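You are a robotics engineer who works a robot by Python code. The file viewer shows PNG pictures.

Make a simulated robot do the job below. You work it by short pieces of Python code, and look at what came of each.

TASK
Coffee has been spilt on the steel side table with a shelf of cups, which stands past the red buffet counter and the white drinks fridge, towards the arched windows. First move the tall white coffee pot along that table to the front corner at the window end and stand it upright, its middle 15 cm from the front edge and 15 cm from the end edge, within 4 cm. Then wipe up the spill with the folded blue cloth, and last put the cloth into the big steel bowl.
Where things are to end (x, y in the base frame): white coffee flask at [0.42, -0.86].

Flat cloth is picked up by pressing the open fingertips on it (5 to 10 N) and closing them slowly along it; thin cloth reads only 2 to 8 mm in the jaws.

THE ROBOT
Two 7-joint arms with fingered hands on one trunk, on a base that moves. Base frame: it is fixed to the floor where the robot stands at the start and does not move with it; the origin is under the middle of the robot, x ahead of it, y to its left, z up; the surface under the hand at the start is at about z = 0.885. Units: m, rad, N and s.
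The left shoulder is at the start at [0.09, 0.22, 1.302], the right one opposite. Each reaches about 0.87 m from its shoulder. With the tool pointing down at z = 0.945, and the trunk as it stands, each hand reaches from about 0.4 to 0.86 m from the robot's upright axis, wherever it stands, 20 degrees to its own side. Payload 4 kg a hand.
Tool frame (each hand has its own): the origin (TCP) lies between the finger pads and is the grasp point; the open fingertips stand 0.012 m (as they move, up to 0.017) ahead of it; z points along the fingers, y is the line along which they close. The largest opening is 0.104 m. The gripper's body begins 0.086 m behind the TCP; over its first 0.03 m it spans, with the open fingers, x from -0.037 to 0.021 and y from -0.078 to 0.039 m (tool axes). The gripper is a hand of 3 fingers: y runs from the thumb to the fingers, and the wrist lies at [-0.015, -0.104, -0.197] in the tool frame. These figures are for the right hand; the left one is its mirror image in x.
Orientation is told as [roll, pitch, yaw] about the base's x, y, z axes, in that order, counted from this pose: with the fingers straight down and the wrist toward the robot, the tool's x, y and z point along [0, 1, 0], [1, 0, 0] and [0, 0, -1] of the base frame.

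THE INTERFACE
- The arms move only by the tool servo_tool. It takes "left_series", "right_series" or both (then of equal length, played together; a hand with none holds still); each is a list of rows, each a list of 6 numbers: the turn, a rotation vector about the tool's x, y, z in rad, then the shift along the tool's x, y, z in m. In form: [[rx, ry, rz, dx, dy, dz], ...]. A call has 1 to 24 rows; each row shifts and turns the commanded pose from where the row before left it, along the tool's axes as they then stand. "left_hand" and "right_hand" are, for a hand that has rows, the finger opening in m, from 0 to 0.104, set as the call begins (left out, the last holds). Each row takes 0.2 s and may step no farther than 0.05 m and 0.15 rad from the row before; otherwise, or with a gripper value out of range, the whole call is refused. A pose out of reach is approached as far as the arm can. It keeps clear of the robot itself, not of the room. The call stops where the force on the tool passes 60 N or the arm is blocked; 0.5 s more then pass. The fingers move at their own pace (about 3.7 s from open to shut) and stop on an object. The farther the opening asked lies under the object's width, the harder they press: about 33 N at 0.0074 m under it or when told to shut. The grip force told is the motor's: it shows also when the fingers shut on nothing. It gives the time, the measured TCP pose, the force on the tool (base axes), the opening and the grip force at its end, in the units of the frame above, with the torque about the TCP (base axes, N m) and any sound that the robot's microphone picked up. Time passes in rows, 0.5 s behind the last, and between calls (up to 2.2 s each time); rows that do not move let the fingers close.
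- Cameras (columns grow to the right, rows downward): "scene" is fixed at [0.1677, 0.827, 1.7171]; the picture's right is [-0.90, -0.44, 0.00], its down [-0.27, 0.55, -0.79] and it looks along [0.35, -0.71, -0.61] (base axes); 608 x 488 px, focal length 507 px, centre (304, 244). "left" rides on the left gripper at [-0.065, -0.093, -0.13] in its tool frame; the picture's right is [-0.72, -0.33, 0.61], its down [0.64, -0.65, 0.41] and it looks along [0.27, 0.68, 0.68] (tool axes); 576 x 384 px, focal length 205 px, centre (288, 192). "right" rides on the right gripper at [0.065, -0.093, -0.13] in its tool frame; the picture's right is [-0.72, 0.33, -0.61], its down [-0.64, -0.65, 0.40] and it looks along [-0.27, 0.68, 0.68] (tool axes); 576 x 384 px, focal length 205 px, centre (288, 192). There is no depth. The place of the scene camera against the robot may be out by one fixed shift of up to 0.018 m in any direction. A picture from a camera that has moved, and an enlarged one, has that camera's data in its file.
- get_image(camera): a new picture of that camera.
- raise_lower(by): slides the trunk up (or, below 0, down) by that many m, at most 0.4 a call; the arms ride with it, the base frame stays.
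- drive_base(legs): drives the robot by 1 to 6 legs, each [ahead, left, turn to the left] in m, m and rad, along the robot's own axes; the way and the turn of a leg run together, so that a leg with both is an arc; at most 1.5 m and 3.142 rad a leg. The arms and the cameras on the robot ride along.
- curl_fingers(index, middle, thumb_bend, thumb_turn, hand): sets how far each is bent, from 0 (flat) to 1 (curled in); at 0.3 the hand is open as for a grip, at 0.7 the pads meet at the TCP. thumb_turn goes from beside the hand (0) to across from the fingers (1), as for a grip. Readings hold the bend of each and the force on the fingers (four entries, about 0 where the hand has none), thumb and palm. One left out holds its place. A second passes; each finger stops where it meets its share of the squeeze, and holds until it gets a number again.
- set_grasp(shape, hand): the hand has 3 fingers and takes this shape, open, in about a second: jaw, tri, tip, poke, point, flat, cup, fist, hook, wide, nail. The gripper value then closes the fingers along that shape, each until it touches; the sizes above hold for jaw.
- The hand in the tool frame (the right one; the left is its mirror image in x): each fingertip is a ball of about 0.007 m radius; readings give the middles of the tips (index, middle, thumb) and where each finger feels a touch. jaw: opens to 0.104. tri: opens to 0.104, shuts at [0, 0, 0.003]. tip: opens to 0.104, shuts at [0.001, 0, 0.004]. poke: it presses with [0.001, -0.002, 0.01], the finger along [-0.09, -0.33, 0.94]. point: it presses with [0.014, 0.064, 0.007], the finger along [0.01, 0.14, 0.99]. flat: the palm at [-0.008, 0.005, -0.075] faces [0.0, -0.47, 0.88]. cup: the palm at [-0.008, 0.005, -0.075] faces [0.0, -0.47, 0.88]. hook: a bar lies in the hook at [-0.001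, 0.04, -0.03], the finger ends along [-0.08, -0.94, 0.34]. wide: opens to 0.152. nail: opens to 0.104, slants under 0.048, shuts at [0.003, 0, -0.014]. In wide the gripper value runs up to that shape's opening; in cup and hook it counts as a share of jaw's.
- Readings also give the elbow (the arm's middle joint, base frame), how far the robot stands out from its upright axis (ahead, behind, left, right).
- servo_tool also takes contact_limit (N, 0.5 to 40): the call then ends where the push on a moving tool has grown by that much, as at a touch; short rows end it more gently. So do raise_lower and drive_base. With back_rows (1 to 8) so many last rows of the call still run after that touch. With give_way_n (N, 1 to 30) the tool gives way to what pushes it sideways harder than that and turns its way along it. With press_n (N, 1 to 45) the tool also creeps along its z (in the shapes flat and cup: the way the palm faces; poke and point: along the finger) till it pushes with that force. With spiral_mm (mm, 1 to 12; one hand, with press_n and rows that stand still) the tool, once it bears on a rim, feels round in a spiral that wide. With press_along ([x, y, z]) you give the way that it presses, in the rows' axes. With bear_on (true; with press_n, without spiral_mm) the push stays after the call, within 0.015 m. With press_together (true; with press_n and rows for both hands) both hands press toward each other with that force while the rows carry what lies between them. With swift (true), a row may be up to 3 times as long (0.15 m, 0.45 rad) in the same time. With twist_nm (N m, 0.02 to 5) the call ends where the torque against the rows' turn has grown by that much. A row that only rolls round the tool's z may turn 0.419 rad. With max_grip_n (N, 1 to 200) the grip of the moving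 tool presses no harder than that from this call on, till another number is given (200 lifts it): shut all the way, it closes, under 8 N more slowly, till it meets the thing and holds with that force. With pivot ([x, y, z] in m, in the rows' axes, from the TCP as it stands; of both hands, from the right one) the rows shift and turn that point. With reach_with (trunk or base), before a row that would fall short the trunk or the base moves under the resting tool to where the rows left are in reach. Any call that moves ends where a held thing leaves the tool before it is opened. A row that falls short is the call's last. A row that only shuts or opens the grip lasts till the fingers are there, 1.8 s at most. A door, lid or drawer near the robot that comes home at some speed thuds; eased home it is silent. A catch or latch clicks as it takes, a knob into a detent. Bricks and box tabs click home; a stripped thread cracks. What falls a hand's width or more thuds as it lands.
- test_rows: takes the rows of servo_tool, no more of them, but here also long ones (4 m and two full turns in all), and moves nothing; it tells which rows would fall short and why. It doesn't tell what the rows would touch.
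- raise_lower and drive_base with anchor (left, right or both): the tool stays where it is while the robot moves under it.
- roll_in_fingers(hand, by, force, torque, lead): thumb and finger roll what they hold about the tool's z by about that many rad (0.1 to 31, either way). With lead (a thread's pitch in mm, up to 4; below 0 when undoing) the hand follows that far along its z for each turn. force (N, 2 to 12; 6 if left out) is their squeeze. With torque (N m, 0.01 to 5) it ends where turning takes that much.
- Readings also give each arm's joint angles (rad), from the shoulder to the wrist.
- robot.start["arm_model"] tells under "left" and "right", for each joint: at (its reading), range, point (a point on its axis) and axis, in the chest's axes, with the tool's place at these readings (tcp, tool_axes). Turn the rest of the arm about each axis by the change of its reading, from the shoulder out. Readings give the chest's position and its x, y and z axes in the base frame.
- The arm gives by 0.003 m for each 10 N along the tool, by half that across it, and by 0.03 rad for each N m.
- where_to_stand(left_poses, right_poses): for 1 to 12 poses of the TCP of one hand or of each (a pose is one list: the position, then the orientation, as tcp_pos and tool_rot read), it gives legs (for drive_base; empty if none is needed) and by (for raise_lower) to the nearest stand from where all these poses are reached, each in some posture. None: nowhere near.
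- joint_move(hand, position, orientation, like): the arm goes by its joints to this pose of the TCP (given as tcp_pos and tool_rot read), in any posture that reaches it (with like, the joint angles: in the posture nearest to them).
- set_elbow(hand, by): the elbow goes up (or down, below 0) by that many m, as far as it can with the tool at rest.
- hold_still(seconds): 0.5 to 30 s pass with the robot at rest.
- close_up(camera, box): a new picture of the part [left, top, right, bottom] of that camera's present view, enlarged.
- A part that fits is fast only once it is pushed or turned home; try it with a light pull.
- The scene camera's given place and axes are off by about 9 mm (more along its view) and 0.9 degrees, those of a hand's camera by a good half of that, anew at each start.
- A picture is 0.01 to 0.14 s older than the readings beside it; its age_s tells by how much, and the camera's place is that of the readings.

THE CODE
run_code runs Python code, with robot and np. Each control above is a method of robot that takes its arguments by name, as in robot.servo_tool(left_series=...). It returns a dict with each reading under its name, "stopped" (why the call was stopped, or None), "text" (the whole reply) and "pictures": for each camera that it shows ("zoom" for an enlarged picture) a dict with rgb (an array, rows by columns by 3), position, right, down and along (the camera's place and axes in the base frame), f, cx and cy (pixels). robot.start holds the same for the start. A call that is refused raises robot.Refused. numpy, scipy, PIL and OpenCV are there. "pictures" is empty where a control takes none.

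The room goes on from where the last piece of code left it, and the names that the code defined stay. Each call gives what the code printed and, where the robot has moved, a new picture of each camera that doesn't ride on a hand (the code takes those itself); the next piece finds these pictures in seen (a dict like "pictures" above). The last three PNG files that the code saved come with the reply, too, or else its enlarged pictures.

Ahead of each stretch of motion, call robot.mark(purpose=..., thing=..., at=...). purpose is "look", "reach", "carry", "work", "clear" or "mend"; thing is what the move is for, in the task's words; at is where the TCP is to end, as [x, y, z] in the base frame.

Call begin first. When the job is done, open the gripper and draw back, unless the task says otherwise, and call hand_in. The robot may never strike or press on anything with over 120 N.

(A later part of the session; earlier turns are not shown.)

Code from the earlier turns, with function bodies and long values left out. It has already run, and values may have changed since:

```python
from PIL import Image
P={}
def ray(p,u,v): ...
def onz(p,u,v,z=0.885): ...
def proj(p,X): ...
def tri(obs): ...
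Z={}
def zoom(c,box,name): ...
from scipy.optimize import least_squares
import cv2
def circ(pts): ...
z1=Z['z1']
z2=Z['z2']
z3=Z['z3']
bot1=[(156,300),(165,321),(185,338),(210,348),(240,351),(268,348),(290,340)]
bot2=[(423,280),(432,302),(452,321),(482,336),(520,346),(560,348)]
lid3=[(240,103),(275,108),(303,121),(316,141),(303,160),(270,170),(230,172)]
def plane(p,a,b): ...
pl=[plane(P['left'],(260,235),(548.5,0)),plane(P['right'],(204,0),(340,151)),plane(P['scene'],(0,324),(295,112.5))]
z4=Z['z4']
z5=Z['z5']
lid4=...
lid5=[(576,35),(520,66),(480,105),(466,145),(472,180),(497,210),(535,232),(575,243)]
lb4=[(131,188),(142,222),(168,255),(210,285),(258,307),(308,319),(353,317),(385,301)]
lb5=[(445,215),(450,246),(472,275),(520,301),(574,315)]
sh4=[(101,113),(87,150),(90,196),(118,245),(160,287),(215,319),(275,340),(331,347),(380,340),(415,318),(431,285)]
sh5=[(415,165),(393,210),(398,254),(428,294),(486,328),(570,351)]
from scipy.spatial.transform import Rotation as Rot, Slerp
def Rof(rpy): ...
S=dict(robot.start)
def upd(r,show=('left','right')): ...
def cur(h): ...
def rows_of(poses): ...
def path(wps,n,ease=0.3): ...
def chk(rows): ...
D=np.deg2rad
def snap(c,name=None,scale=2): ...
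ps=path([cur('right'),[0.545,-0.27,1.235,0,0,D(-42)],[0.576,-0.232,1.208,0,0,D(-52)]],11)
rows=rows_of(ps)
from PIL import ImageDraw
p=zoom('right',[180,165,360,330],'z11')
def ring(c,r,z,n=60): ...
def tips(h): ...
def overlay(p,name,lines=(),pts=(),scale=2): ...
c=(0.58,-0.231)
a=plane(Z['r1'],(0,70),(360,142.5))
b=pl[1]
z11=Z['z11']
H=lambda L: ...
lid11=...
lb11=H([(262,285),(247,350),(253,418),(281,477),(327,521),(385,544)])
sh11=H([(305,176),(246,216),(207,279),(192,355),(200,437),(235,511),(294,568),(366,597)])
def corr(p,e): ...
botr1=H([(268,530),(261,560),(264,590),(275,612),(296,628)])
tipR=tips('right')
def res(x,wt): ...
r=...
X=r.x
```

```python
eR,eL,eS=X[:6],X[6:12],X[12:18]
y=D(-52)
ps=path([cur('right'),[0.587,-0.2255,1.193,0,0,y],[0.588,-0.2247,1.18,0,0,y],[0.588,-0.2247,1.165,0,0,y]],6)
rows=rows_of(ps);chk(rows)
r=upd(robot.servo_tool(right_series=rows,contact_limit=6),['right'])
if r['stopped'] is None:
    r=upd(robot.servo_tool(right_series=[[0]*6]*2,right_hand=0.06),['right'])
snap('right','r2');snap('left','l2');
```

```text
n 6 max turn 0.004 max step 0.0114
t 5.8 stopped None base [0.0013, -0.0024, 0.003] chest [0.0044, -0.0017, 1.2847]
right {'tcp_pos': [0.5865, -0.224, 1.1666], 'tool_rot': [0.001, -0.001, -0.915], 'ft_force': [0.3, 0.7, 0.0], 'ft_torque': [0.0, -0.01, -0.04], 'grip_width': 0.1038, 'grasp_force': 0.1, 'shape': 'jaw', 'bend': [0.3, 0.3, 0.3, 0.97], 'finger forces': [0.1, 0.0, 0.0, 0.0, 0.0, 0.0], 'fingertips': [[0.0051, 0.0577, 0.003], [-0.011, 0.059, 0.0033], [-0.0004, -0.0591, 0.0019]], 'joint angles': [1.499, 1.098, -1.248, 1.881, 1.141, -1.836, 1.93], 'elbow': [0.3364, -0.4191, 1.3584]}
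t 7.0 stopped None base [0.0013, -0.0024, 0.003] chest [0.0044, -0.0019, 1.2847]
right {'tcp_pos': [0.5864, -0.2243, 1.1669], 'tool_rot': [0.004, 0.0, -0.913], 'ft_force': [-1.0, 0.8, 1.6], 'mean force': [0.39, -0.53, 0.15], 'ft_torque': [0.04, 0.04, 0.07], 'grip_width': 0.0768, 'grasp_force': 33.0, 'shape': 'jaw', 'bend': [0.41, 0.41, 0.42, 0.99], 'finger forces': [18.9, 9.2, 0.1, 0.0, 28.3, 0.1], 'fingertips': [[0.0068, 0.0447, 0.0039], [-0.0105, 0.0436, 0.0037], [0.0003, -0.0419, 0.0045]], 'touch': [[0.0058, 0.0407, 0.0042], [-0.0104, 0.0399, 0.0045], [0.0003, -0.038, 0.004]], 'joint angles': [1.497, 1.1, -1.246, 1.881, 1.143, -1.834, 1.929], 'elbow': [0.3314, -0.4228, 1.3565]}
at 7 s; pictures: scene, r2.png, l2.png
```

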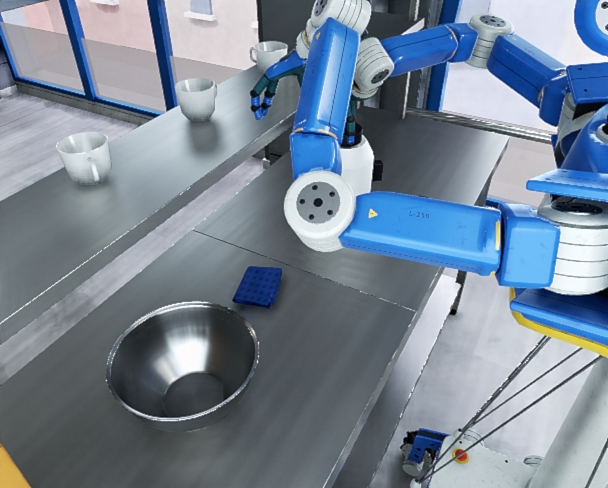

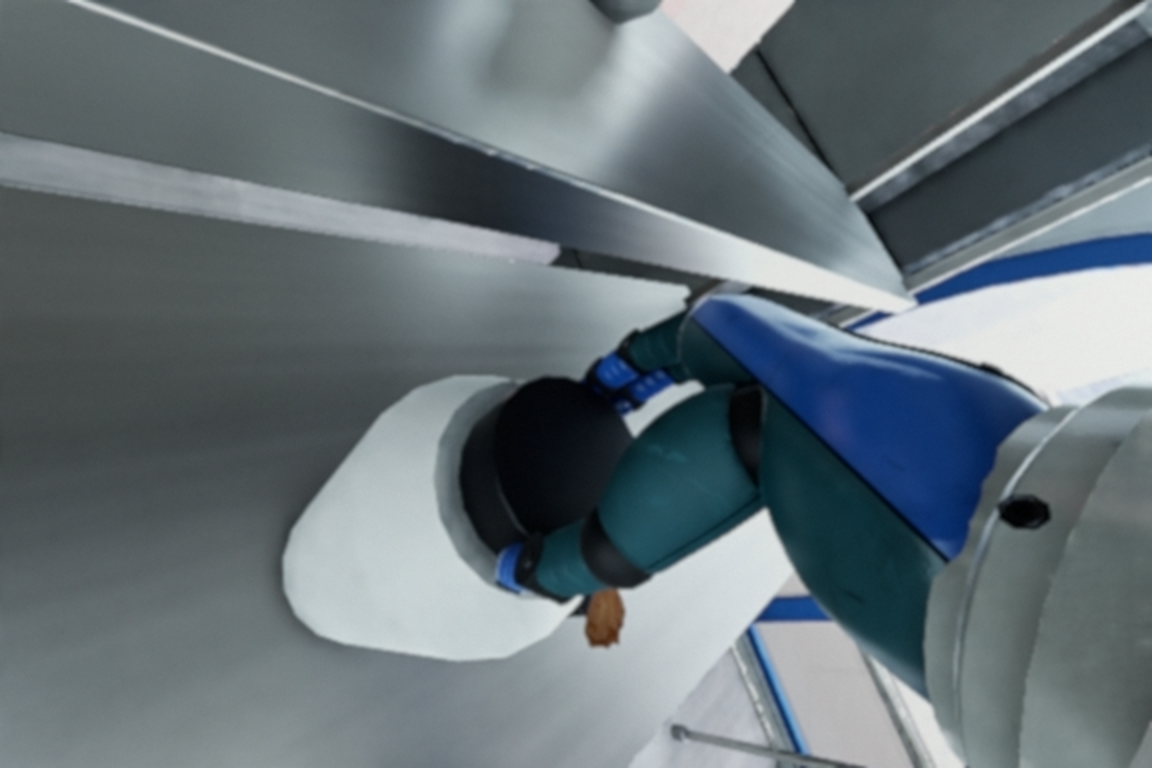

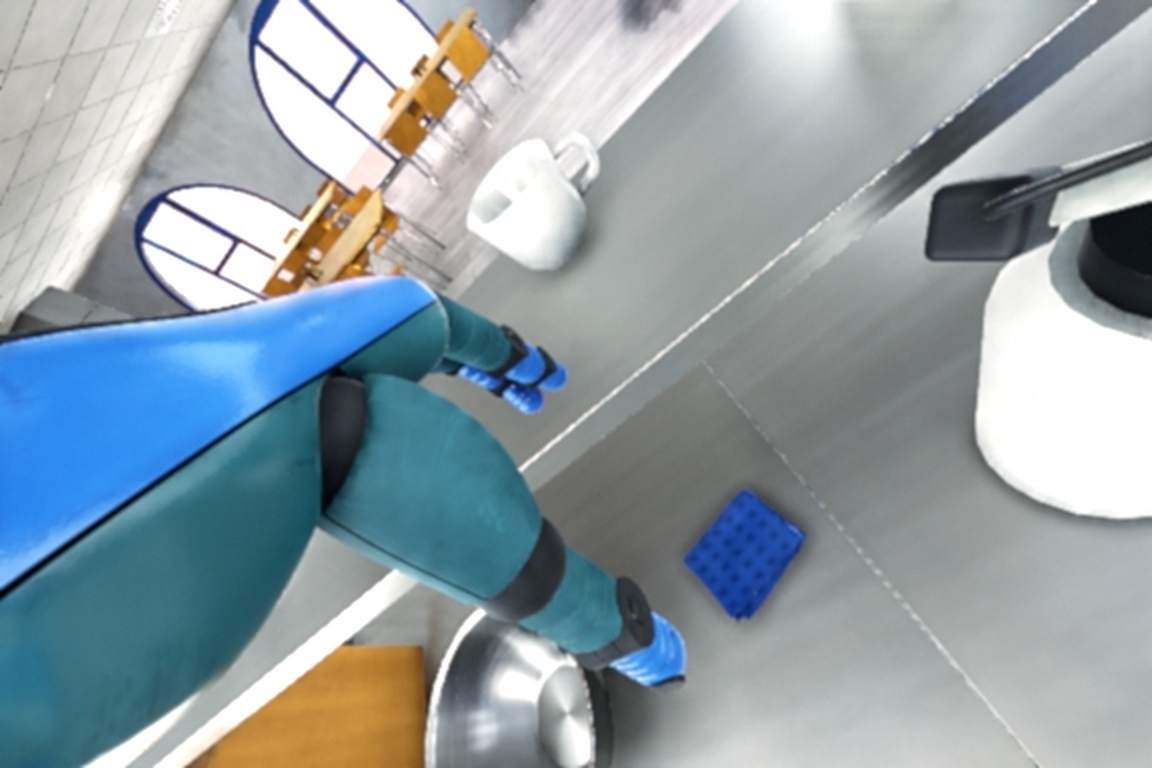

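```python
robot.mark(purpose='carry',thing='tall white coffee pot',at=[0.42,-0.86,1.167])
c0=cur('right');grip0=c0.copy()
ps=path([c0,c0+[0,0,0.018,0,0,0],c0+[-0.004,-0.004,0.035,0,0,0]],5)
rows=rows_of(ps);chk(rows)
r=upd(robot.servo_tool(right_series=rows),['right'])
snap('right','r3');snap('left','l3');
```

```text
n 5 max turn 0.0 max step 0.0099
t 9.2 stopped None base [0.0013, -0.0024, 0.003] chest [0.0069, -0.0026, 1.2851]
right {'tcp_pos': [0.5826, -0.2283, 1.2004], 'tool_rot': [0.002, 0.0, -0.913], 'ft_force': [0.4, 0.1, -15.8], 'ft_torque': [0.02, 0.01, 0.0], 'grip_width': 0.0746, 'grasp_force': 33.0, 'shape': 'jaw', 'bend': [0.41, 0.42, 0.44, 0.99], 'finger forces': [20.1, 9.4, 0.0, 0.0, 29.7, 0.0], 'fingertips': [[0.0056, 0.044, 0.0039], [-0.0121, 0.0444, 0.0049], [0.0006, -0.0434, 0.0046]], 'touch': [[0.0056, 0.0402, 0.0036], [-0.0104, 0.0388, 0.004], [0.0012, -0.0384, 0.004]], 'joint angles': [1.6, 1.136, -1.279, 1.887, 1.223, -1.847, 1.913], 'elbow': [0.3246, -0.4215, 1.3857]}
at 9 s; pictures: scene, r3.png, l3.png
```

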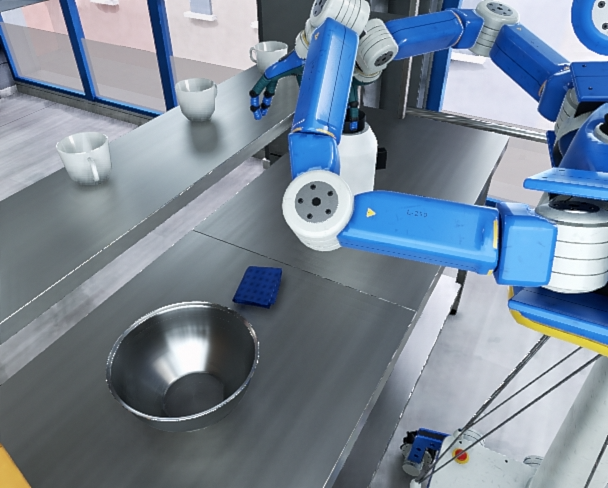

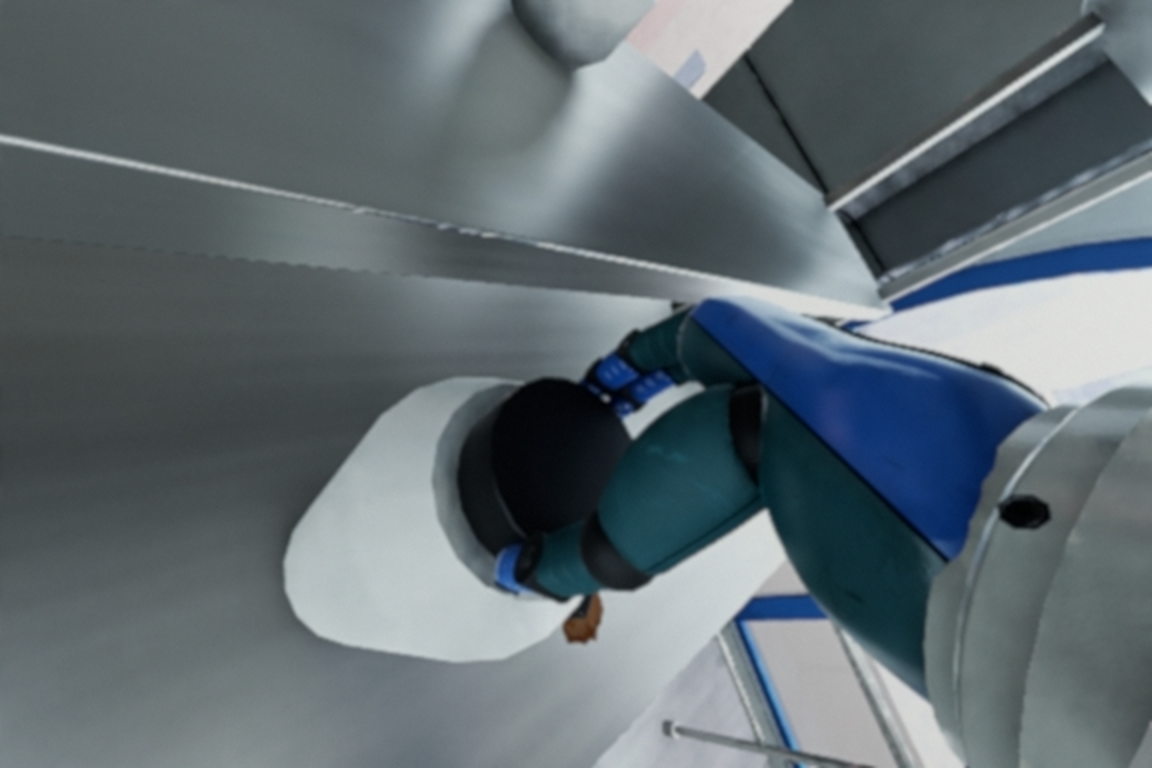

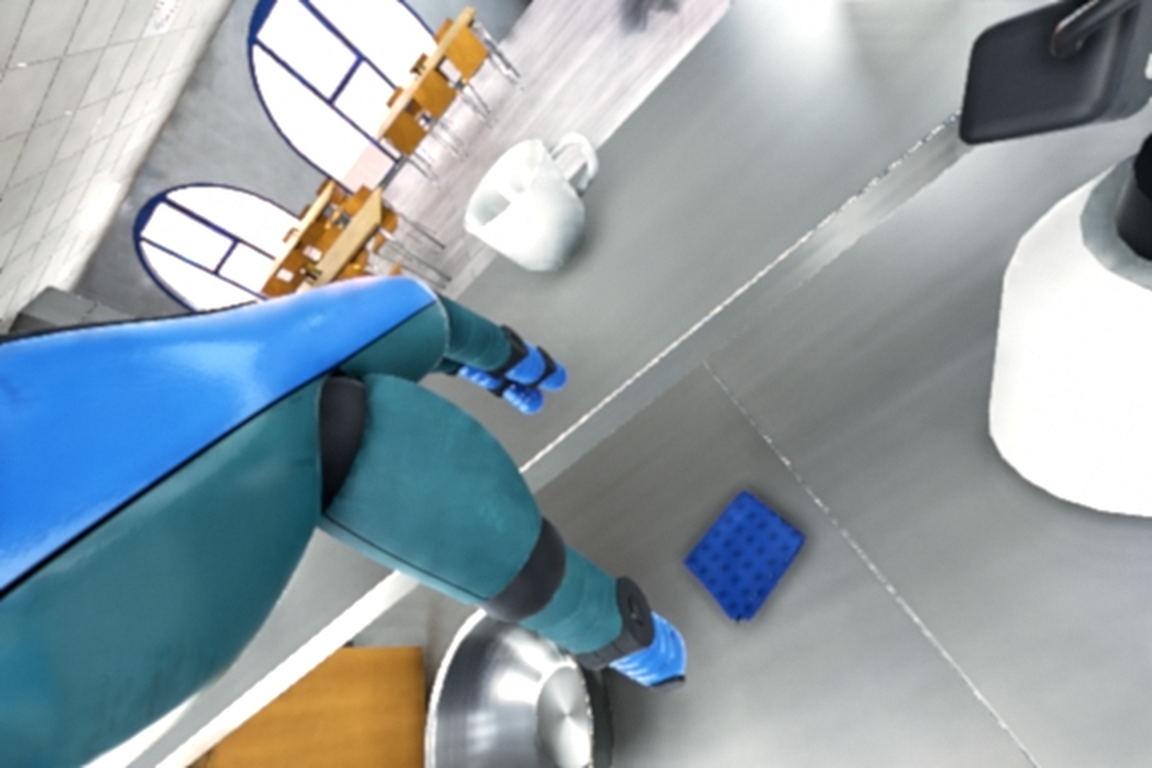

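```python
c0=cur('right')
ps=path([c0,[0.51,-0.5,1.206,0,0,D(-55)],[0.435,-0.80,1.2,0,0,D(-60)],[0.42,-0.859,1.184,0,0,D(-61)]],24,0.35)
rows=rows_of(ps);chk(rows)
t=robot.test_rows(right_series=rows)['text'];print(t)
if t.startswith('every row'):
    r=upd(robot.servo_tool(right_series=rows),['right'])
    snap('right','r4');zoom('scene',[390,20,550,190],'z12')
```

```text
n 24 max turn 0.013 max step 0.0421
every row is in reach
right fingertips at the last pose, as now bent (base frame): [[0.447, -0.894, 1.181], [0.431, -0.903, 1.181], [0.399, -0.821, 1.181]]
t 14.2 stopped None base [0.0013, -0.0024, 0.003] chest [0.0047, -0.0088, 1.2853]
right {'tcp_pos': [0.4197, -0.8623, 1.1837], 'tool_rot': [0.0, 0.005, -1.065], 'ft_force': [-0.6, 0.0, -15.4], 'ft_torque': [0.02, 0.04, -0.04], 'grip_width': 0.0747, 'grasp_force': 33.8, 'shape': 'jaw', 'bend': [0.41, 0.42, 0.44, 0.99], 'finger forces': [20.3, 10.2, 0.0, 0.0, 29.4, 0.0], 'fingertips': [[0.0056, 0.044, 0.0039], [-0.0112, 0.0443, 0.0036], [0.0006, -0.0434, 0.0046]], 'touch': [[0.0052, 0.0402, 0.0043], [-0.0098, 0.0397, 0.0042], [0.0003, -0.0384, 0.0042]], 'joint angles': [1.222, 1.801, -1.494, 0.78, 1.749, -0.955, 0.372], 'elbow': [0.1396, -0.5281, 1.3801]}
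z12 (488, 608, 3) 1454.5 -172.5 643.0
at 14 s; pictures: scene, r4.png, z12.png
```

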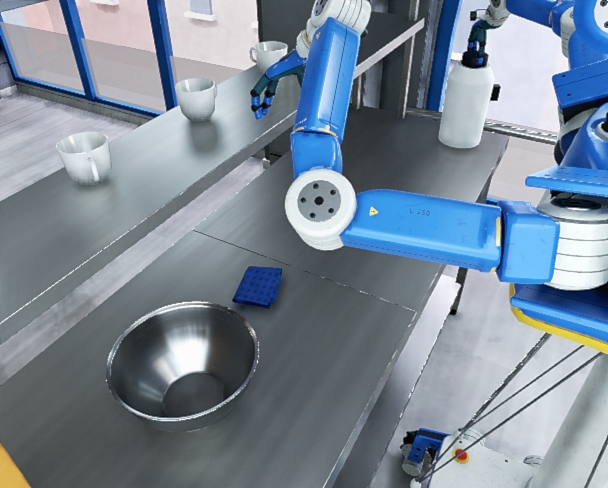

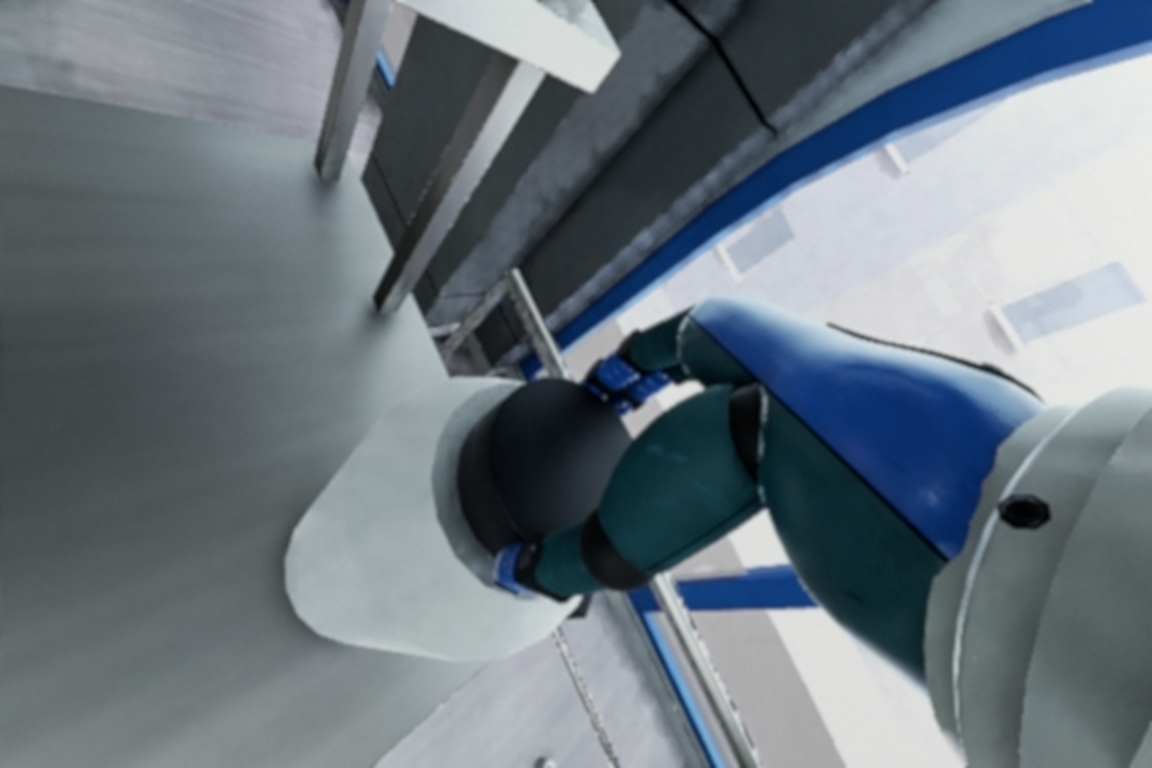

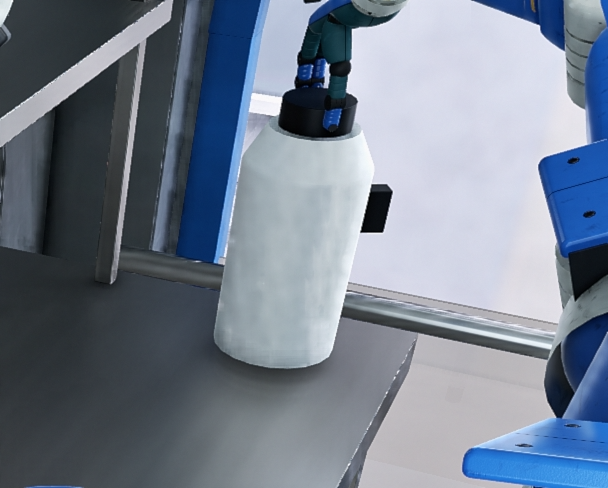

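```python
q=corr(Z['r4'],eR)
F=[onz(q,u/2,v/2) for u,v in [(376,765),(488,663)]];E=[onz(q,u/2,v/2) for u,v in [(362,185),(448,374)]]
print(F,E)
def dist(L,c):
    a,b=L[0][:2],L[1][:2];d=(b-a)/np.linalg.norm(b-a);w=np.array(c)-a;return abs(d[0]*w[1]-d[1]*w[0])
print(dist(F,[.42,-.861]),dist(E,[.42,-.861]))
if abs(dist(F,[.42,-.861])-.15)<.02 and abs(dist(E,[.42,-.861])-.15)<.02:
    c0=cur('right');c1=c0.copy();c1[2]=1.158;c1[1]+=0.002
    rows=rows_of(path([c0,c1],9,0));chk(rows)
    r=upd(robot.servo_tool(right_series=rows,contact_limit=11),['right'])
```

```text
[array([ 0.272 , -0.8068,  0.885 ]), array([ 0.2699, -0.9167,  0.885 ])] [array([ 0.8431, -1.027 ,  0.885 ]), array([ 0.5646, -1.0183,  0.885 ])]
0.14904861856465879 0.15263690195874643
n 9 max turn 0.0 max step 0.0029
t 16.6 stopped stopped in row 9 (right hand): the force on the tool changed by as much as was asked; the commanded pose now lies on the row's line, as far along as the tool got base [0.0013, -0.0024, 0.003] chest [0.0043, -0.0069, 1.2837]
right {'tcp_pos': [0.4181, -0.8602, 1.1673], 'tool_rot': [-0.001, 0.003, -1.065], 'ft_force': [-1.1, 0.6, -11.4], 'ft_torque': [0.01, 0.04, -0.02], 'grip_width': 0.0748, 'grasp_force': 33.0, 'shape': 'jaw', 'bend': [0.41, 0.42, 0.44, 0.99], 'finger forces': [20.1, 9.9, 0.0, 0.0, 30.4, 0.0], 'fingertips': [[0.0056, 0.044, 0.0039], [-0.0112, 0.0443, 0.0036], [0.0006, -0.0434, 0.0046]], 'touch': [[0.0047, 0.0401, 0.0046], [-0.0103, 0.0386, 0.0041], [-0.0001, -0.037, 0.0041]], 'joint angles': [1.173, 1.801, -1.503, 0.805, 1.773, -0.909, 0.391], 'elbow': [0.1381, -0.5306, 1.374]}
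at 17 s; pictures: scene
```

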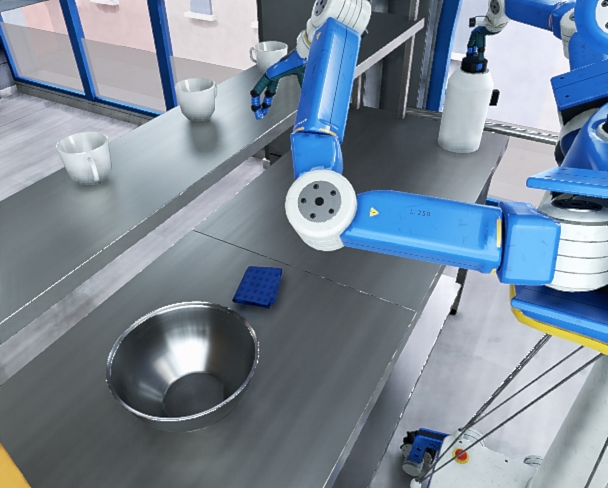

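```python
r=upd(robot.servo_tool(right_series=[[0,0,0,0,0,0.0015],[0,0,0,0,0,0.0015]]),['right'])
if r['right_ft_force'][2]>-9:
    robot.mark(purpose='clear',thing='tall white coffee pot',at=[0.42,-0.47,1.26])
    r=upd(robot.servo_tool(right_series=[[0]*6],right_hand=0.104),['right'])
    if r['right_grip_width']>0.095:
        c0=cur('right')
        ps=path([c0,c0+[0,0,0.035,0,0,0],c0+[0,0.012,0.065,0,0,0],[0.42,-0.72,1.255,0,0,D(-45)],[0.42,-0.47,1.26,0,0,D(-5)]],15)
        rows=rows_of(ps);chk(rows)
        t=robot.test_rows(right_series=rows)['text'];print(t)
        if t.startswith('every row'):
            r=upd(robot.servo_tool(right_series=rows),['right','left'])
            snap('right','r5');zoom('scene',[390,20,550,190],'z12')
```

```text
t 17.3 stopped None base [0.0013, -0.0024, 0.003] chest [0.0041, -0.0057, 1.285]
right {'tcp_pos': [0.4195, -0.8595, 1.1669], 'tool_rot': [0.0, 0.001, -1.064], 'ft_force': [-1.4, -0.5, -5.4], 'ft_torque': [-0.03, 0.04, -0.01], 'grip_width': 0.0748, 'grasp_force': 32.5, 'shape': 'jaw', 'bend': [0.41, 0.42, 0.44, 0.99], 'finger forces': [20.2, 9.9, 0.0, 0.1, 30.3, 0.0], 'fingertips': [[0.0056, 0.044, 0.0039], [-0.0112, 0.0443, 0.0036], [0.0006, -0.0434, 0.0046]], 'touch': [[0.0049, 0.0394, 0.0043], [-0.0111, 0.0391, 0.0039], [0.0001, -0.0385, 0.004]], 'joint angles': [1.168, 1.805, -1.503, 0.812, 1.773, -0.902, 0.396], 'elbow': [0.1375, -0.5304, 1.373]}
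t 20.8 stopped None base [0.0013, -0.0024, 0.003] chest [0.0028, -0.003, 1.2861]
right {'tcp_pos': [0.4206, -0.8569, 1.1686], 'tool_rot': [-0.001, 0.002, -1.067], 'ft_force': [-0.4, 0.5, -0.2], 'mean force': [-0.19, -0.06, -2.05], 'ft_torque': [0.03, -0.01, 0.02], 'grip_width': 0.0965, 'grasp_force': 0.2, 'shape': 'jaw', 'bend': [0.3, 0.3, 0.34, 0.97], 'finger forces': [0.0, 0.1, 0.0, 0.1, 0.1, 0.1], 'fingertips': [[0.0054, 0.0591, 0.0029], [-0.011, 0.0593, 0.0045], [0.002, -0.0597, 0.0025]], 'joint angles': [1.169, 1.794, -1.496, 0.798, 1.772, -0.909, 0.391], 'elbow': [0.1392, -0.5288, 1.3718]}
n 15 max turn 0.121 max step 0.0474
every row is in reach
right fingertips at the last pose, as now bent (base frame): [[0.477, -0.469, 1.252], [0.476, -0.486, 1.251], [0.359, -0.464, 1.253]]
t 24.4 stopped None base [0.0013, -0.0024, 0.003] chest [0.004, -0.0029, 1.2854]
right {'tcp_pos': [0.4192, -0.4694, 1.2566], 'tool_rot': [-0.003, 0.001, -0.086], 'ft_force': [0.0, -0.2, 0.2], 'ft_torque': [-0.01, 0.01, 0.02], 'grip_width': 0.0965, 'grasp_force': 0.0, 'shape': 'jaw', 'bend': [0.3, 0.3, 0.34, 0.97], 'finger forces': [0.0, 0.0, 0.0, 0.0, 0.0, 0.0], 'fingertips': [[0.0054, 0.0591, 0.0029], [-0.011, 0.0593, 0.0045], [0.002, -0.0597, 0.0025]], 'joint angles': [1.489, 2.271, -1.295, 2.112, 1.803, -1.051, 0.321], 'elbow': [-0.0047, -0.508, 1.4099]}
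left {'tcp_pos': [0.5988, 0.0337, 1.3024], 'tool_rot': [0.002, 0.0, 0.001], 'ft_force': [-0.4, 0.3, -0.3], 'ft_torque': [0.01, -0.02, 0.01], 'grip_width': 0.1037, 'grasp_force': 0.0, 'shape': 'jaw', 'bend': [0.3, 0.3, 0.3, 0.97], 'finger forces': [0.0, 0.1, 0.0, 0.0, 0.1, 0.1], 'fingertips': [[-0.0054, 0.0581, 0.0026], [0.0107, 0.0594, 0.0039], [0.0008, -0.0591, 0.0018]], 'joint angles': [1.417, 0.543, -0.559, 1.651, 0.852, -1.981, 0.962], 'elbow': [0.4035, 0.2858, 1.2997]}
z12 (488, 608, 3) 1454.5 -172.5 643.0
at 25 s; pictures: scene, r5.png, z12.png
```

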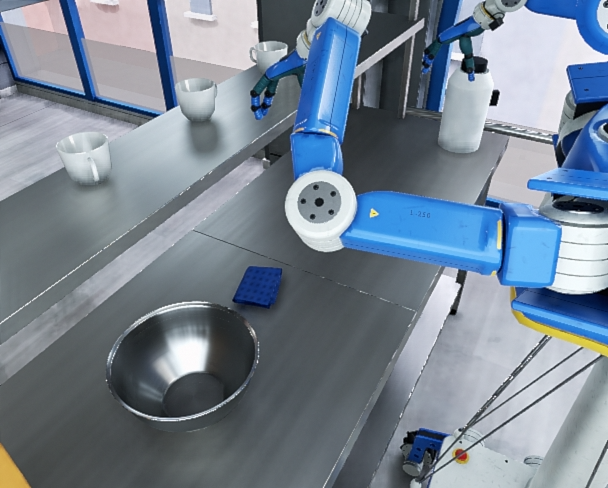

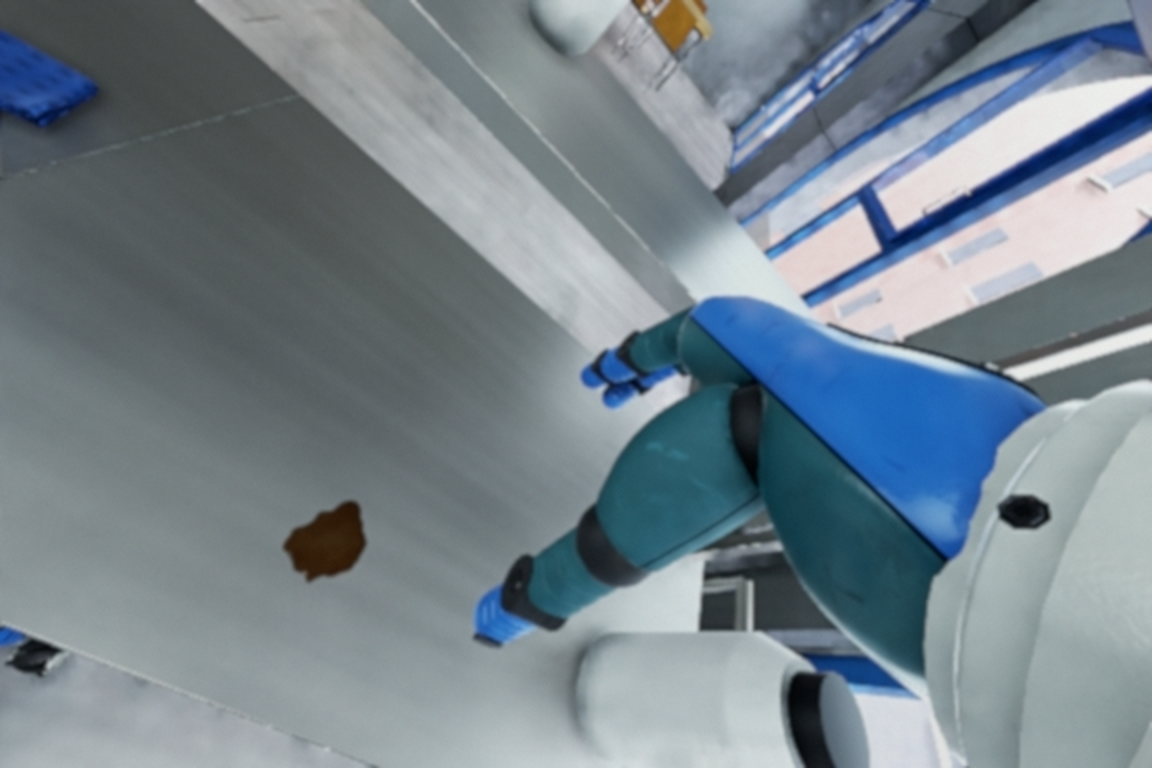

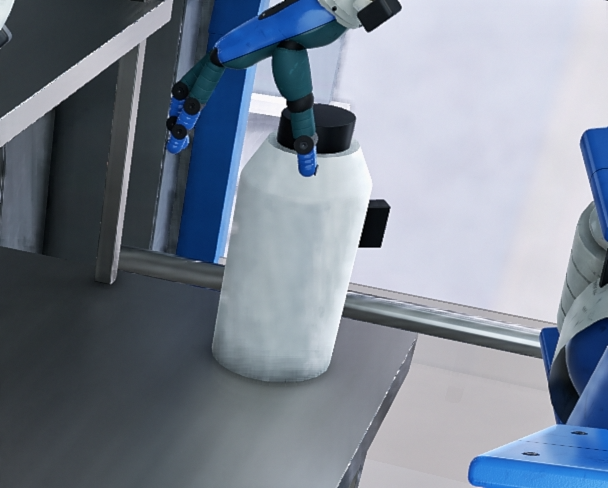

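```python
def topdown(p,xr,yr,name=None,z=0.885,res=0.0004,grid=0.02):
    xs=np.arange(xr[1],xr[0],-res);ys=np.arange(yr[1],yr[0],-res)
    G=np.stack([*np.meshgrid(xs,ys,indexing='ij'),np.full((len(xs),len(ys)),z)],-1)
    uv=proj(p,G).astype(np.float32)-0.5
    a=cv2.remap(np.ascontiguousarray(p['rgb']),uv[...,0],uv[...,1],cv2.INTER_CUBIC)
    if name:
        im=Image.fromarray(a);d=ImageDraw.Draw(im)
        gx=np.arange(np.ceil(xr[0]/grid),xr[1]/grid)*grid;gy=np.arange(np.ceil(yr[0]/grid),yr[1]/grid)*grid
        for x in gx:
            d.text((2,(xr[1]-x)/res-5),f'{x:.2f}',fill=(255,255,0))
            for y in gy:
                u,v=(yr[1]-y)/res,(xr[1]-x)/res;d.ellipse([u-1,v-1,u+1,v+1],fill=(255,0,0))
        for y in gy: d.text(((yr[1]-y)/res-12,2),f'{y:.2f}',fill=(255,255,0))
        im.save(name+'.png')
    return a,G
p=zoom('right',[105,230,225,310],'sp0')
pc=zoom('left',[320,230,425,325],'cl0')
pb=zoom('scene',[95,280,275,440],'bw0')
a,G=topdown(corr(p,eR),(0.33,0.52),(-0.56,-0.32),'t1')
m=(a[...,0].astype(int)-a[...,2]>20);SP=G[m][:,:2];print(SP.mean(0),SP.min(0),SP.max(0),np.linalg.eigh(np.cov(SP.T)))
a,G=topdown(corr(pc,eL),(0.55,0.75),(-0.03,0.21),'t2',z=0.897)
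for n,(a7,a6,a8) in {'far-right':((289,45),(232,113),(366,238)),'near-right':((426,150),(458,128),(243,303)),'far-left':((151,207),(114,340),(75,60)),'near-left':((260,337),(358,385),None)}.items():
    o=[(corr(Z['z7'],eL),*a7),(corr(Z['z6'],eS),*a6)]+([(corr(Z['z8'],eR),*a8)] if a8 else [])
    print(n,tri(o))
```

```text
sp0 (384, 576, 3) 985.7 878.4 -182.4
cl0 (384, 576, 3) 830.0 -53.6 -153.6
bw0 (488, 608, 3) 1545.4 667.0 -109.8
[ 0.4291 -0.4411] [ 0.3888 -0.476 ] [ 0.4736 -0.4048] EighResult(eigenvalues=array([0.0003, 0.0004]), eigenvectors=array([[-0.193 , -0.9812],
       [-0.9812,  0.193 ]]))
far-right (array([0.7159, 0.0421, 0.8921]), [np.float64(0.004306255339227061), np.float64(0.0030996796234223013), np.float64(0.0025923849159650105)])
near-right (array([0.6346, 0.0195, 0.8992]), [np.float64(0.003194975130244858), np.float64(0.004380045688725572), np.float64(0.001515653351061188)])
far-left (array([0.6853, 0.1602, 0.8959]), [np.float64(0.005428439009016848), np.float64(0.005823235981631219), np.float64(0.001956825132252219)])
near-left (array([0.6042, 0.1422, 0.8979]), [np.float64(0.004438874969207917), np.float64(0.0044388749692078665)])
at 27 s; pictures: bw0.png, t1.png, t2.png
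```

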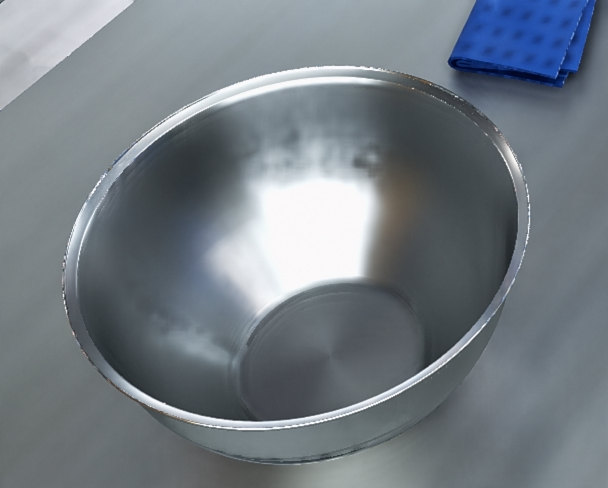

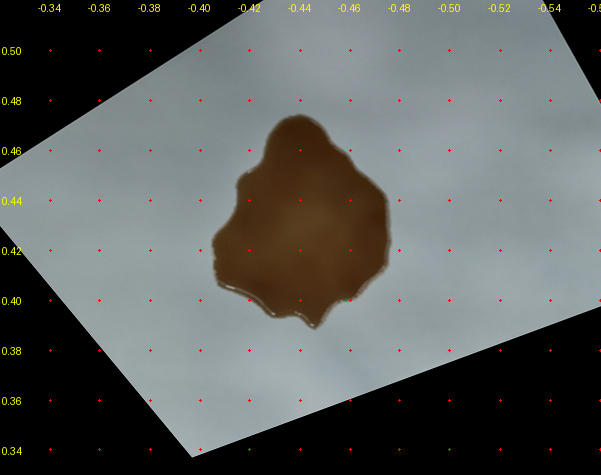

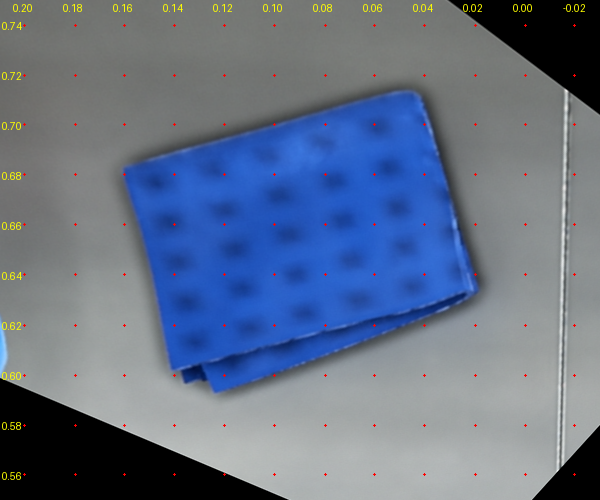

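```python
robot.mark(purpose='reach',thing='folded blue cloth',at=[0.656,0.089,0.903])
c0=cur('left')
ps=path([c0,[0.574,0.042,1.25,0,0,D(2)],[0.58,0.065,1.10,0,0,D(8)],[0.645,0.086,0.975,0,0,D(13)],[0.655,0.089,0.938,0,0,D(14)]],14)
rows=rows_of(ps);chk(rows)
t=robot.test_rows(left_series=rows)['text'];print(t)
if t.startswith('every row'):
    r=upd(robot.servo_tool(left_series=rows,left_hand=0.052),['left'])
    snap('left','l6');zoom('scene',[200,215,330,325],'z13');zoom('left',[170,160,370,330],'z14')
```

```text
n 14 max turn 0.029 max step 0.0419
every row is in reach
left fingertips at the last pose, as now bent (base frame): [[0.711, 0.099, 0.936], [0.708, 0.116, 0.935], [0.596, 0.076, 0.938]]
t 30.8 stopped None base [0.0013, -0.0024, 0.003] chest [0.0023, -0.0021, 1.2849]
left {'tcp_pos': [0.6524, 0.09, 0.9399], 'tool_rot': [0.0, 0.0, 0.246], 'ft_force': [0.1, 0.0, -0.8], 'ft_torque': [0.0, 0.02, 0.0], 'grip_width': 0.0507, 'grasp_force': 0.0, 'shape': 'jaw', 'bend': [0.5, 0.5, 0.51, 1.0], 'finger forces': [0.0, 0.0, 0.1, 0.0, 0.0, 0.0], 'fingertips': [[-0.0062, 0.0324, 0.004], [0.0116, 0.0334, 0.0047], [-0.0001, -0.0338, 0.0039]], 'joint angles': [1.007, 0.621, -1.108, 1.524, 0.541, -1.349, 1.367], 'elbow': [0.357, 0.34, 1.1676]}
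z13 (488, 608, 3) 2247.8 477.0 128.7
z14 (384, 576, 3) 463.8 328.7 72.3
at 31 s; pictures: scene, l6.png, z13.png, z14.png
```

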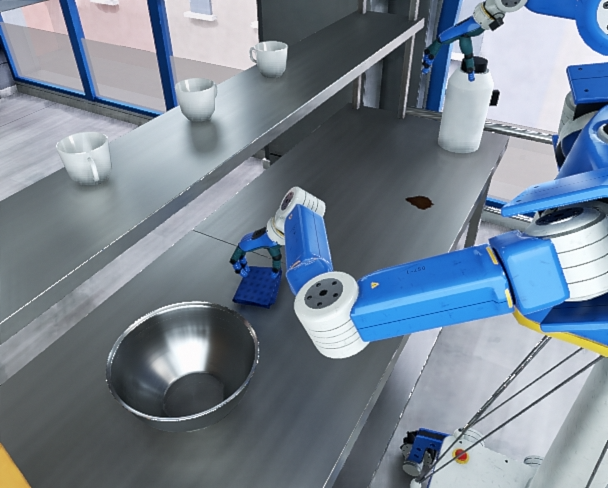

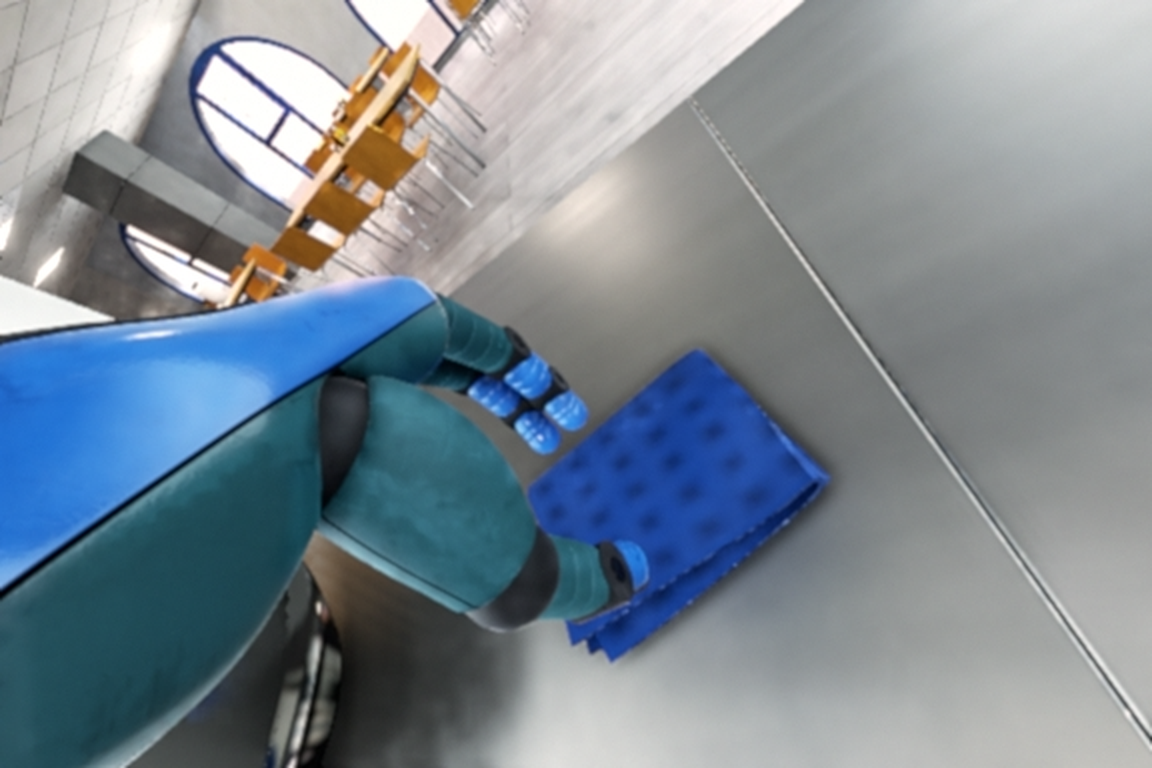

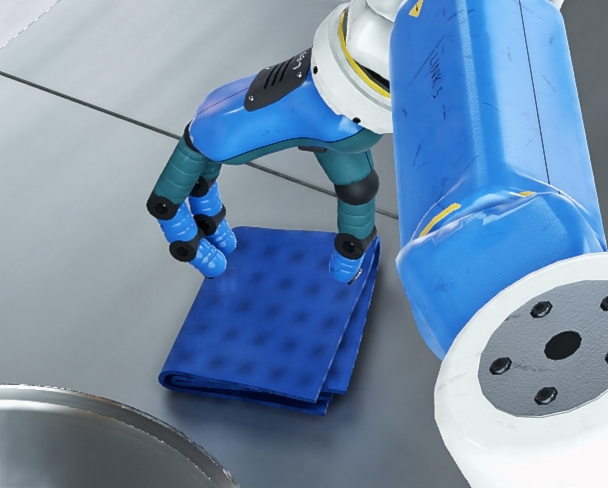

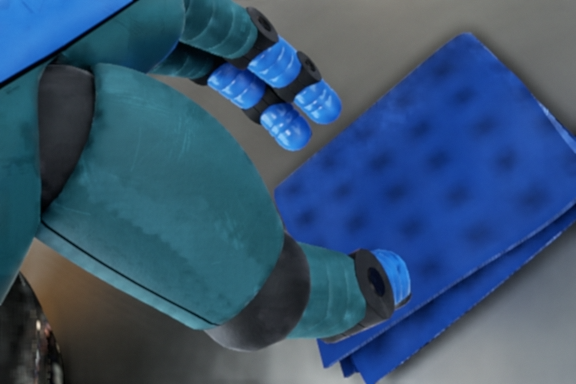

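```python
tipL=tips('left');print(tipL)
z13,z14=Z['z13'],Z['z14']
print(proj(corr(z14,eL),tipL),proj(z14,tipL),proj(corr(z13,eS),tipL))
# joint refinement with shared points
pts=[[('L',Z['z7'],(289,45)),('S',Z['z6'],(232,113)),('R',Z['z8'],(364,236)),('L',z14,(467,32))],
     [('L',Z['z7'],(260,337)),('S',Z['z6'],(358,385)),('L',z14,(324,367))],
     [('L',Z['z7'],(301,341)),('S',Z['z6'],(407,371)),('L',Z['l6'],(306,330.5))],
     [('L',P['left'],(353,182.5)),('S',P['scene'],(194,230.5)),('L',Z['l6'],(345,49)),('R',Z['r5'],(151,48))]]
def res2(x):
    o=list(res(x[:26],1));e={'R':x[:6],'L':x[6:12],'S':x[12:18]}
    for i,ob in enumerate(pts):
        Xp=x[26+3*i:29+3*i]
        for c,p,uv in ob:
            if i==3 and p is P['left']: continue
            oo,d=ray(corr(p,e[c]),*uv);o+=list(np.cross(Xp-oo,d)/(0.001 if i<3 else 0.002))
    o.append((x[37]-x[25])/0.001)
    for c,p,uvs in [('L',z14,[(323,105),(292,133)]),('S',z13,[(224,243),(213,264),(345,271)])]:
        for T,uv in zip(tipL,uvs):
            oo,d=ray(corr(p,e[c]),*uv);o+=list(np.cross(T-oo,d)/0.0015)
    return np.array(o)
r=least_squares(res2,np.r_[X,.716,.042,.895,.604,.142,.898,.595,.125,.893,.9,-.02,.885],x_scale=0.01)
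print(r.cost,r.x[:6],r.x[6:12],r.x[12:18],r.x[18:26],r.x[26:].reshape(-1,3),sep='\n')
X2=r.x;eR,eL,eS=X2[:6],X2[6:12],X2[12:18]
a,G=topdown(corr(Z['l6'],eL),(0.55,0.75),(-0.03,0.21),'t2',z=0.897)
im=Image.open('t2.png');d=ImageDraw.Draw(im)
for T in tipL:
    u,v=(0.21-T[1])/.0004,(0.75-T[0])/.0004;d.ellipse([u-17,v-17,u+17,v+17],outline=(255,255,0))
im.save('t2.png')
```

```text
[[0.6853 0.0919 0.9359]
 [0.682  0.1094 0.9352]
 [0.6196 0.0817 0.936 ]]
[[333.8145 104.6531]
 [302.5657 130.335 ]
 [390.4216 270.1542]] [[328.648  100.7992]
 [298.8765 125.7052]
 [382.2986 256.2604]] [[234.3031 240.8205]
 [222.3061 263.6162]
 [353.1188 266.2238]]
39.43860755586482
[ 0.0041 -0.0051 -0.0034  0.0031 -0.0019 -0.0093]
[ 0.0022  0.0006  0.0105  0.015  -0.0059 -0.0049]
[ 0.0053  0.0054  0.0101 -0.0045 -0.0125 -0.0084]
[ 0.5872 -0.2261  1.1763  1.1466  0.039   0.0493  0.0695  0.8861]
[[ 0.715   0.0391  0.8948]
 [ 0.6055  0.1371  0.8968]
 [ 0.5966  0.1208  0.8924]
 [ 0.9385 -0.0299  0.8861]]
at 31 s; pictures: t2.png
```

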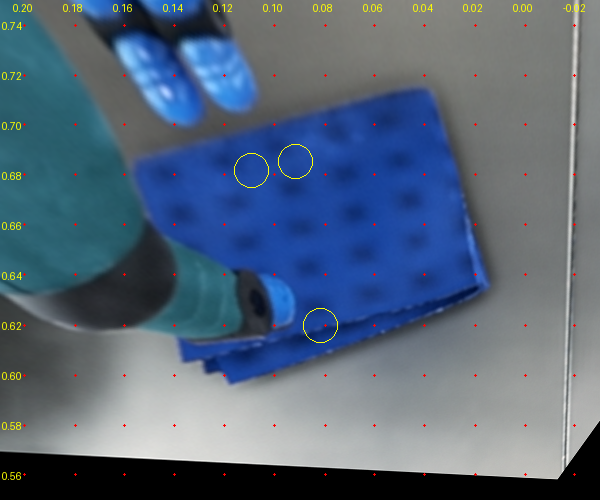

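```python
c0=cur('left')
ps=path([c0,[0.660,0.0855,0.922,0,0,D(14)],[0.661,0.085,0.909,0,0,D(14)]],4)
rows=rows_of(ps);chk(rows)
r=upd(robot.servo_tool(left_series=rows,left_hand=0.048),['left'])
r=upd(robot.servo_tool(left_series=[[0]*6]*5,press_n=7),['left'])
print(r['text'][:400])
zoom('scene',[210,235,310,320],'z15');zoom('left',[240,170,470,360],'z16');
```

```text
n 4 max turn 0.001 max step 0.0117
t 34.7 stopped None base [0.0013, -0.0024, 0.003] chest [-0.0002, -0.0017, 1.2844]
left {'tcp_pos': [0.6618, 0.0853, 0.917], 'tool_rot': [-0.007, -0.005, 0.246], 'ft_force': [-1.0, 1.2, 12.1], 'ft_torque': [-0.07, -0.01, 0.02], 'grip_width': 0.0477, 'grasp_force': 0.0, 'shape': 'jaw', 'bend': [0.52, 0.52, 0.51, 1.0], 'finger forces': [5.1, 1.8, 0.0, 0.2, 5.9, 0.0], 'fingertips': [[-0.0053, 0.0299, 0.0039], [0.0104, 0.0312, 0.0039], [0.0008, -0.0326, 0.0034]], 'touch': [[-0.01, 0.0321, 0.0118], [0.0102, 0.0303, 0.0122], [-0.0041, -0.0353, 0.0119]], 'joint angles': [1.007, 0.578, -1.147, 1.431, 0.522, -1.279, 1.377], 'elbow': [0.358, 0.326, 1.1636]}
t 36.0 stopped None base [0.0013, -0.0024, 0.003] chest [0.0012, -0.003, 1.2851]
left {'tcp_pos': [0.6618, 0.0851, 0.9174], 'tool_rot': [-0.003, 0.0, 0.246], 'ft_force': [1.5, 0.1, 5.5], 'mean force': [0.76, 0.45, 8.56], 'ft_torque': [0.02, 0.0, -0.03], 'grip_width': 0.0482, 'grasp_force': 0.0, 'shape': 'jaw', 'bend': [0.52, 0.52, 0.52, 1.0], 'finger forces': [0.0, 2.8, 0.0, 0.1, 2.9, 0.0], 'fingertips': [[-0.0061, 0.0303, 0.0039], [0.0104, 0.0312, 0.0039], [0.0, -0.0326, 0.0029]], 'touch': [None, [0.0085, 0.03, 0.0119], [-0.0043, -0.0363, 0.0116]], 'joint angles': [1.009, 0.579, -1.145, 1.436, 0.524, -1.286, 1.375], 'elbow': [0.3633, 0.3273, 1.1639]}
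t: 36.0
left_tcp_pos: [0.6618, 0.0851, 0.9174]
left_tool_rot: [-0.003, 0.0, 0.246]
left_ft_force: [1.5, 0.1, 5.5]
left_mean force: [0.76, 0.45, 8.56]
left_ft_torque: [0.02, 0.0, -0.03]
left_grip_width: 0.0482
left_grasp_force: 0.0
left_shape: jaw
left_bend: [0.52, 0.52, 0.52, 1.0]
left_finger forces: [0.0, 2.8, 0.0, 0.1, 2.9, 0.0]
left_fingertips: [[-0.0061, 0.0303, 0.0039], [0.0104, 0.0312, 0.003
z15 (488, 608, 3) 2908.9 556.6 51.7
z16 (384, 576, 3) 415.0 152.6 44.5
at 36 s; pictures: scene, z15.png, z16.png
```

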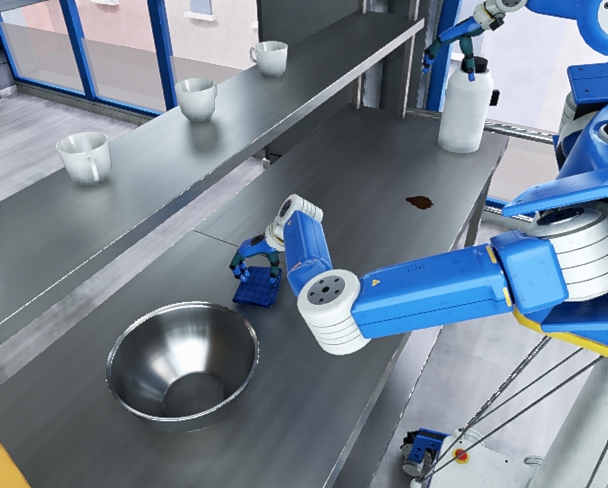

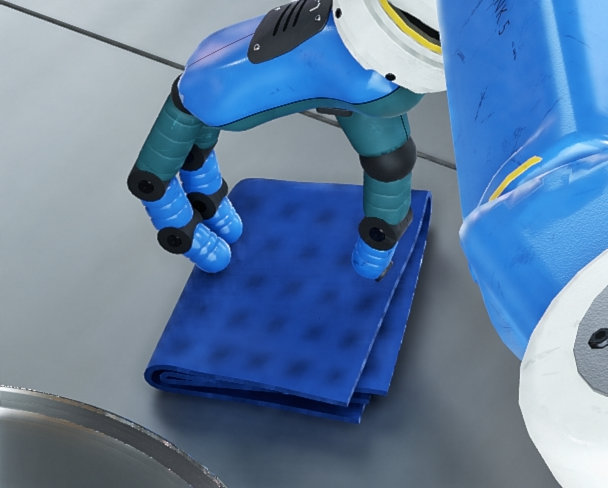

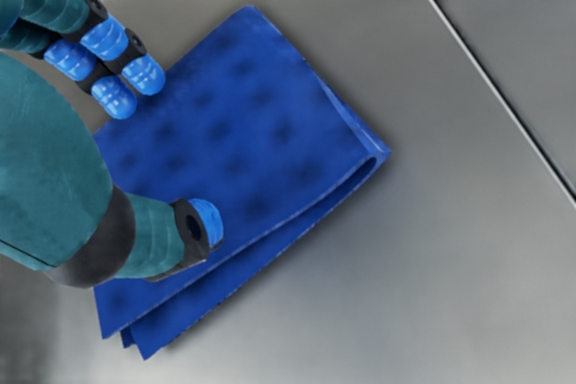

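```python
p=zoom('scene',[220,250,300,320],'z17')
a=Z['z6']['rgb'];b=p['rgb']
Image.fromarray(np.hstack([a,b])).save('cmp.png')
dd=np.abs(a.astype(int)-b).clip(0,63)*4
Image.fromarray(dd.astype(np.uint8)).save('diff.png')
snap('right','r6');zoom('right',[0,0,75,70],'z18')
Image.fromarray(np.hstack([a,b])).save('cmp.png');Image.fromarray(dd.astype(np.uint8)).save('diff.png')
```

```text
z17 (488, 608, 3) 3532.3 610.7 -41.8
z18 (384, 576, 3) 1126.5 1579.9 1053.3
at 39 s; pictures: z18.png, cmp.png, diff.png
```

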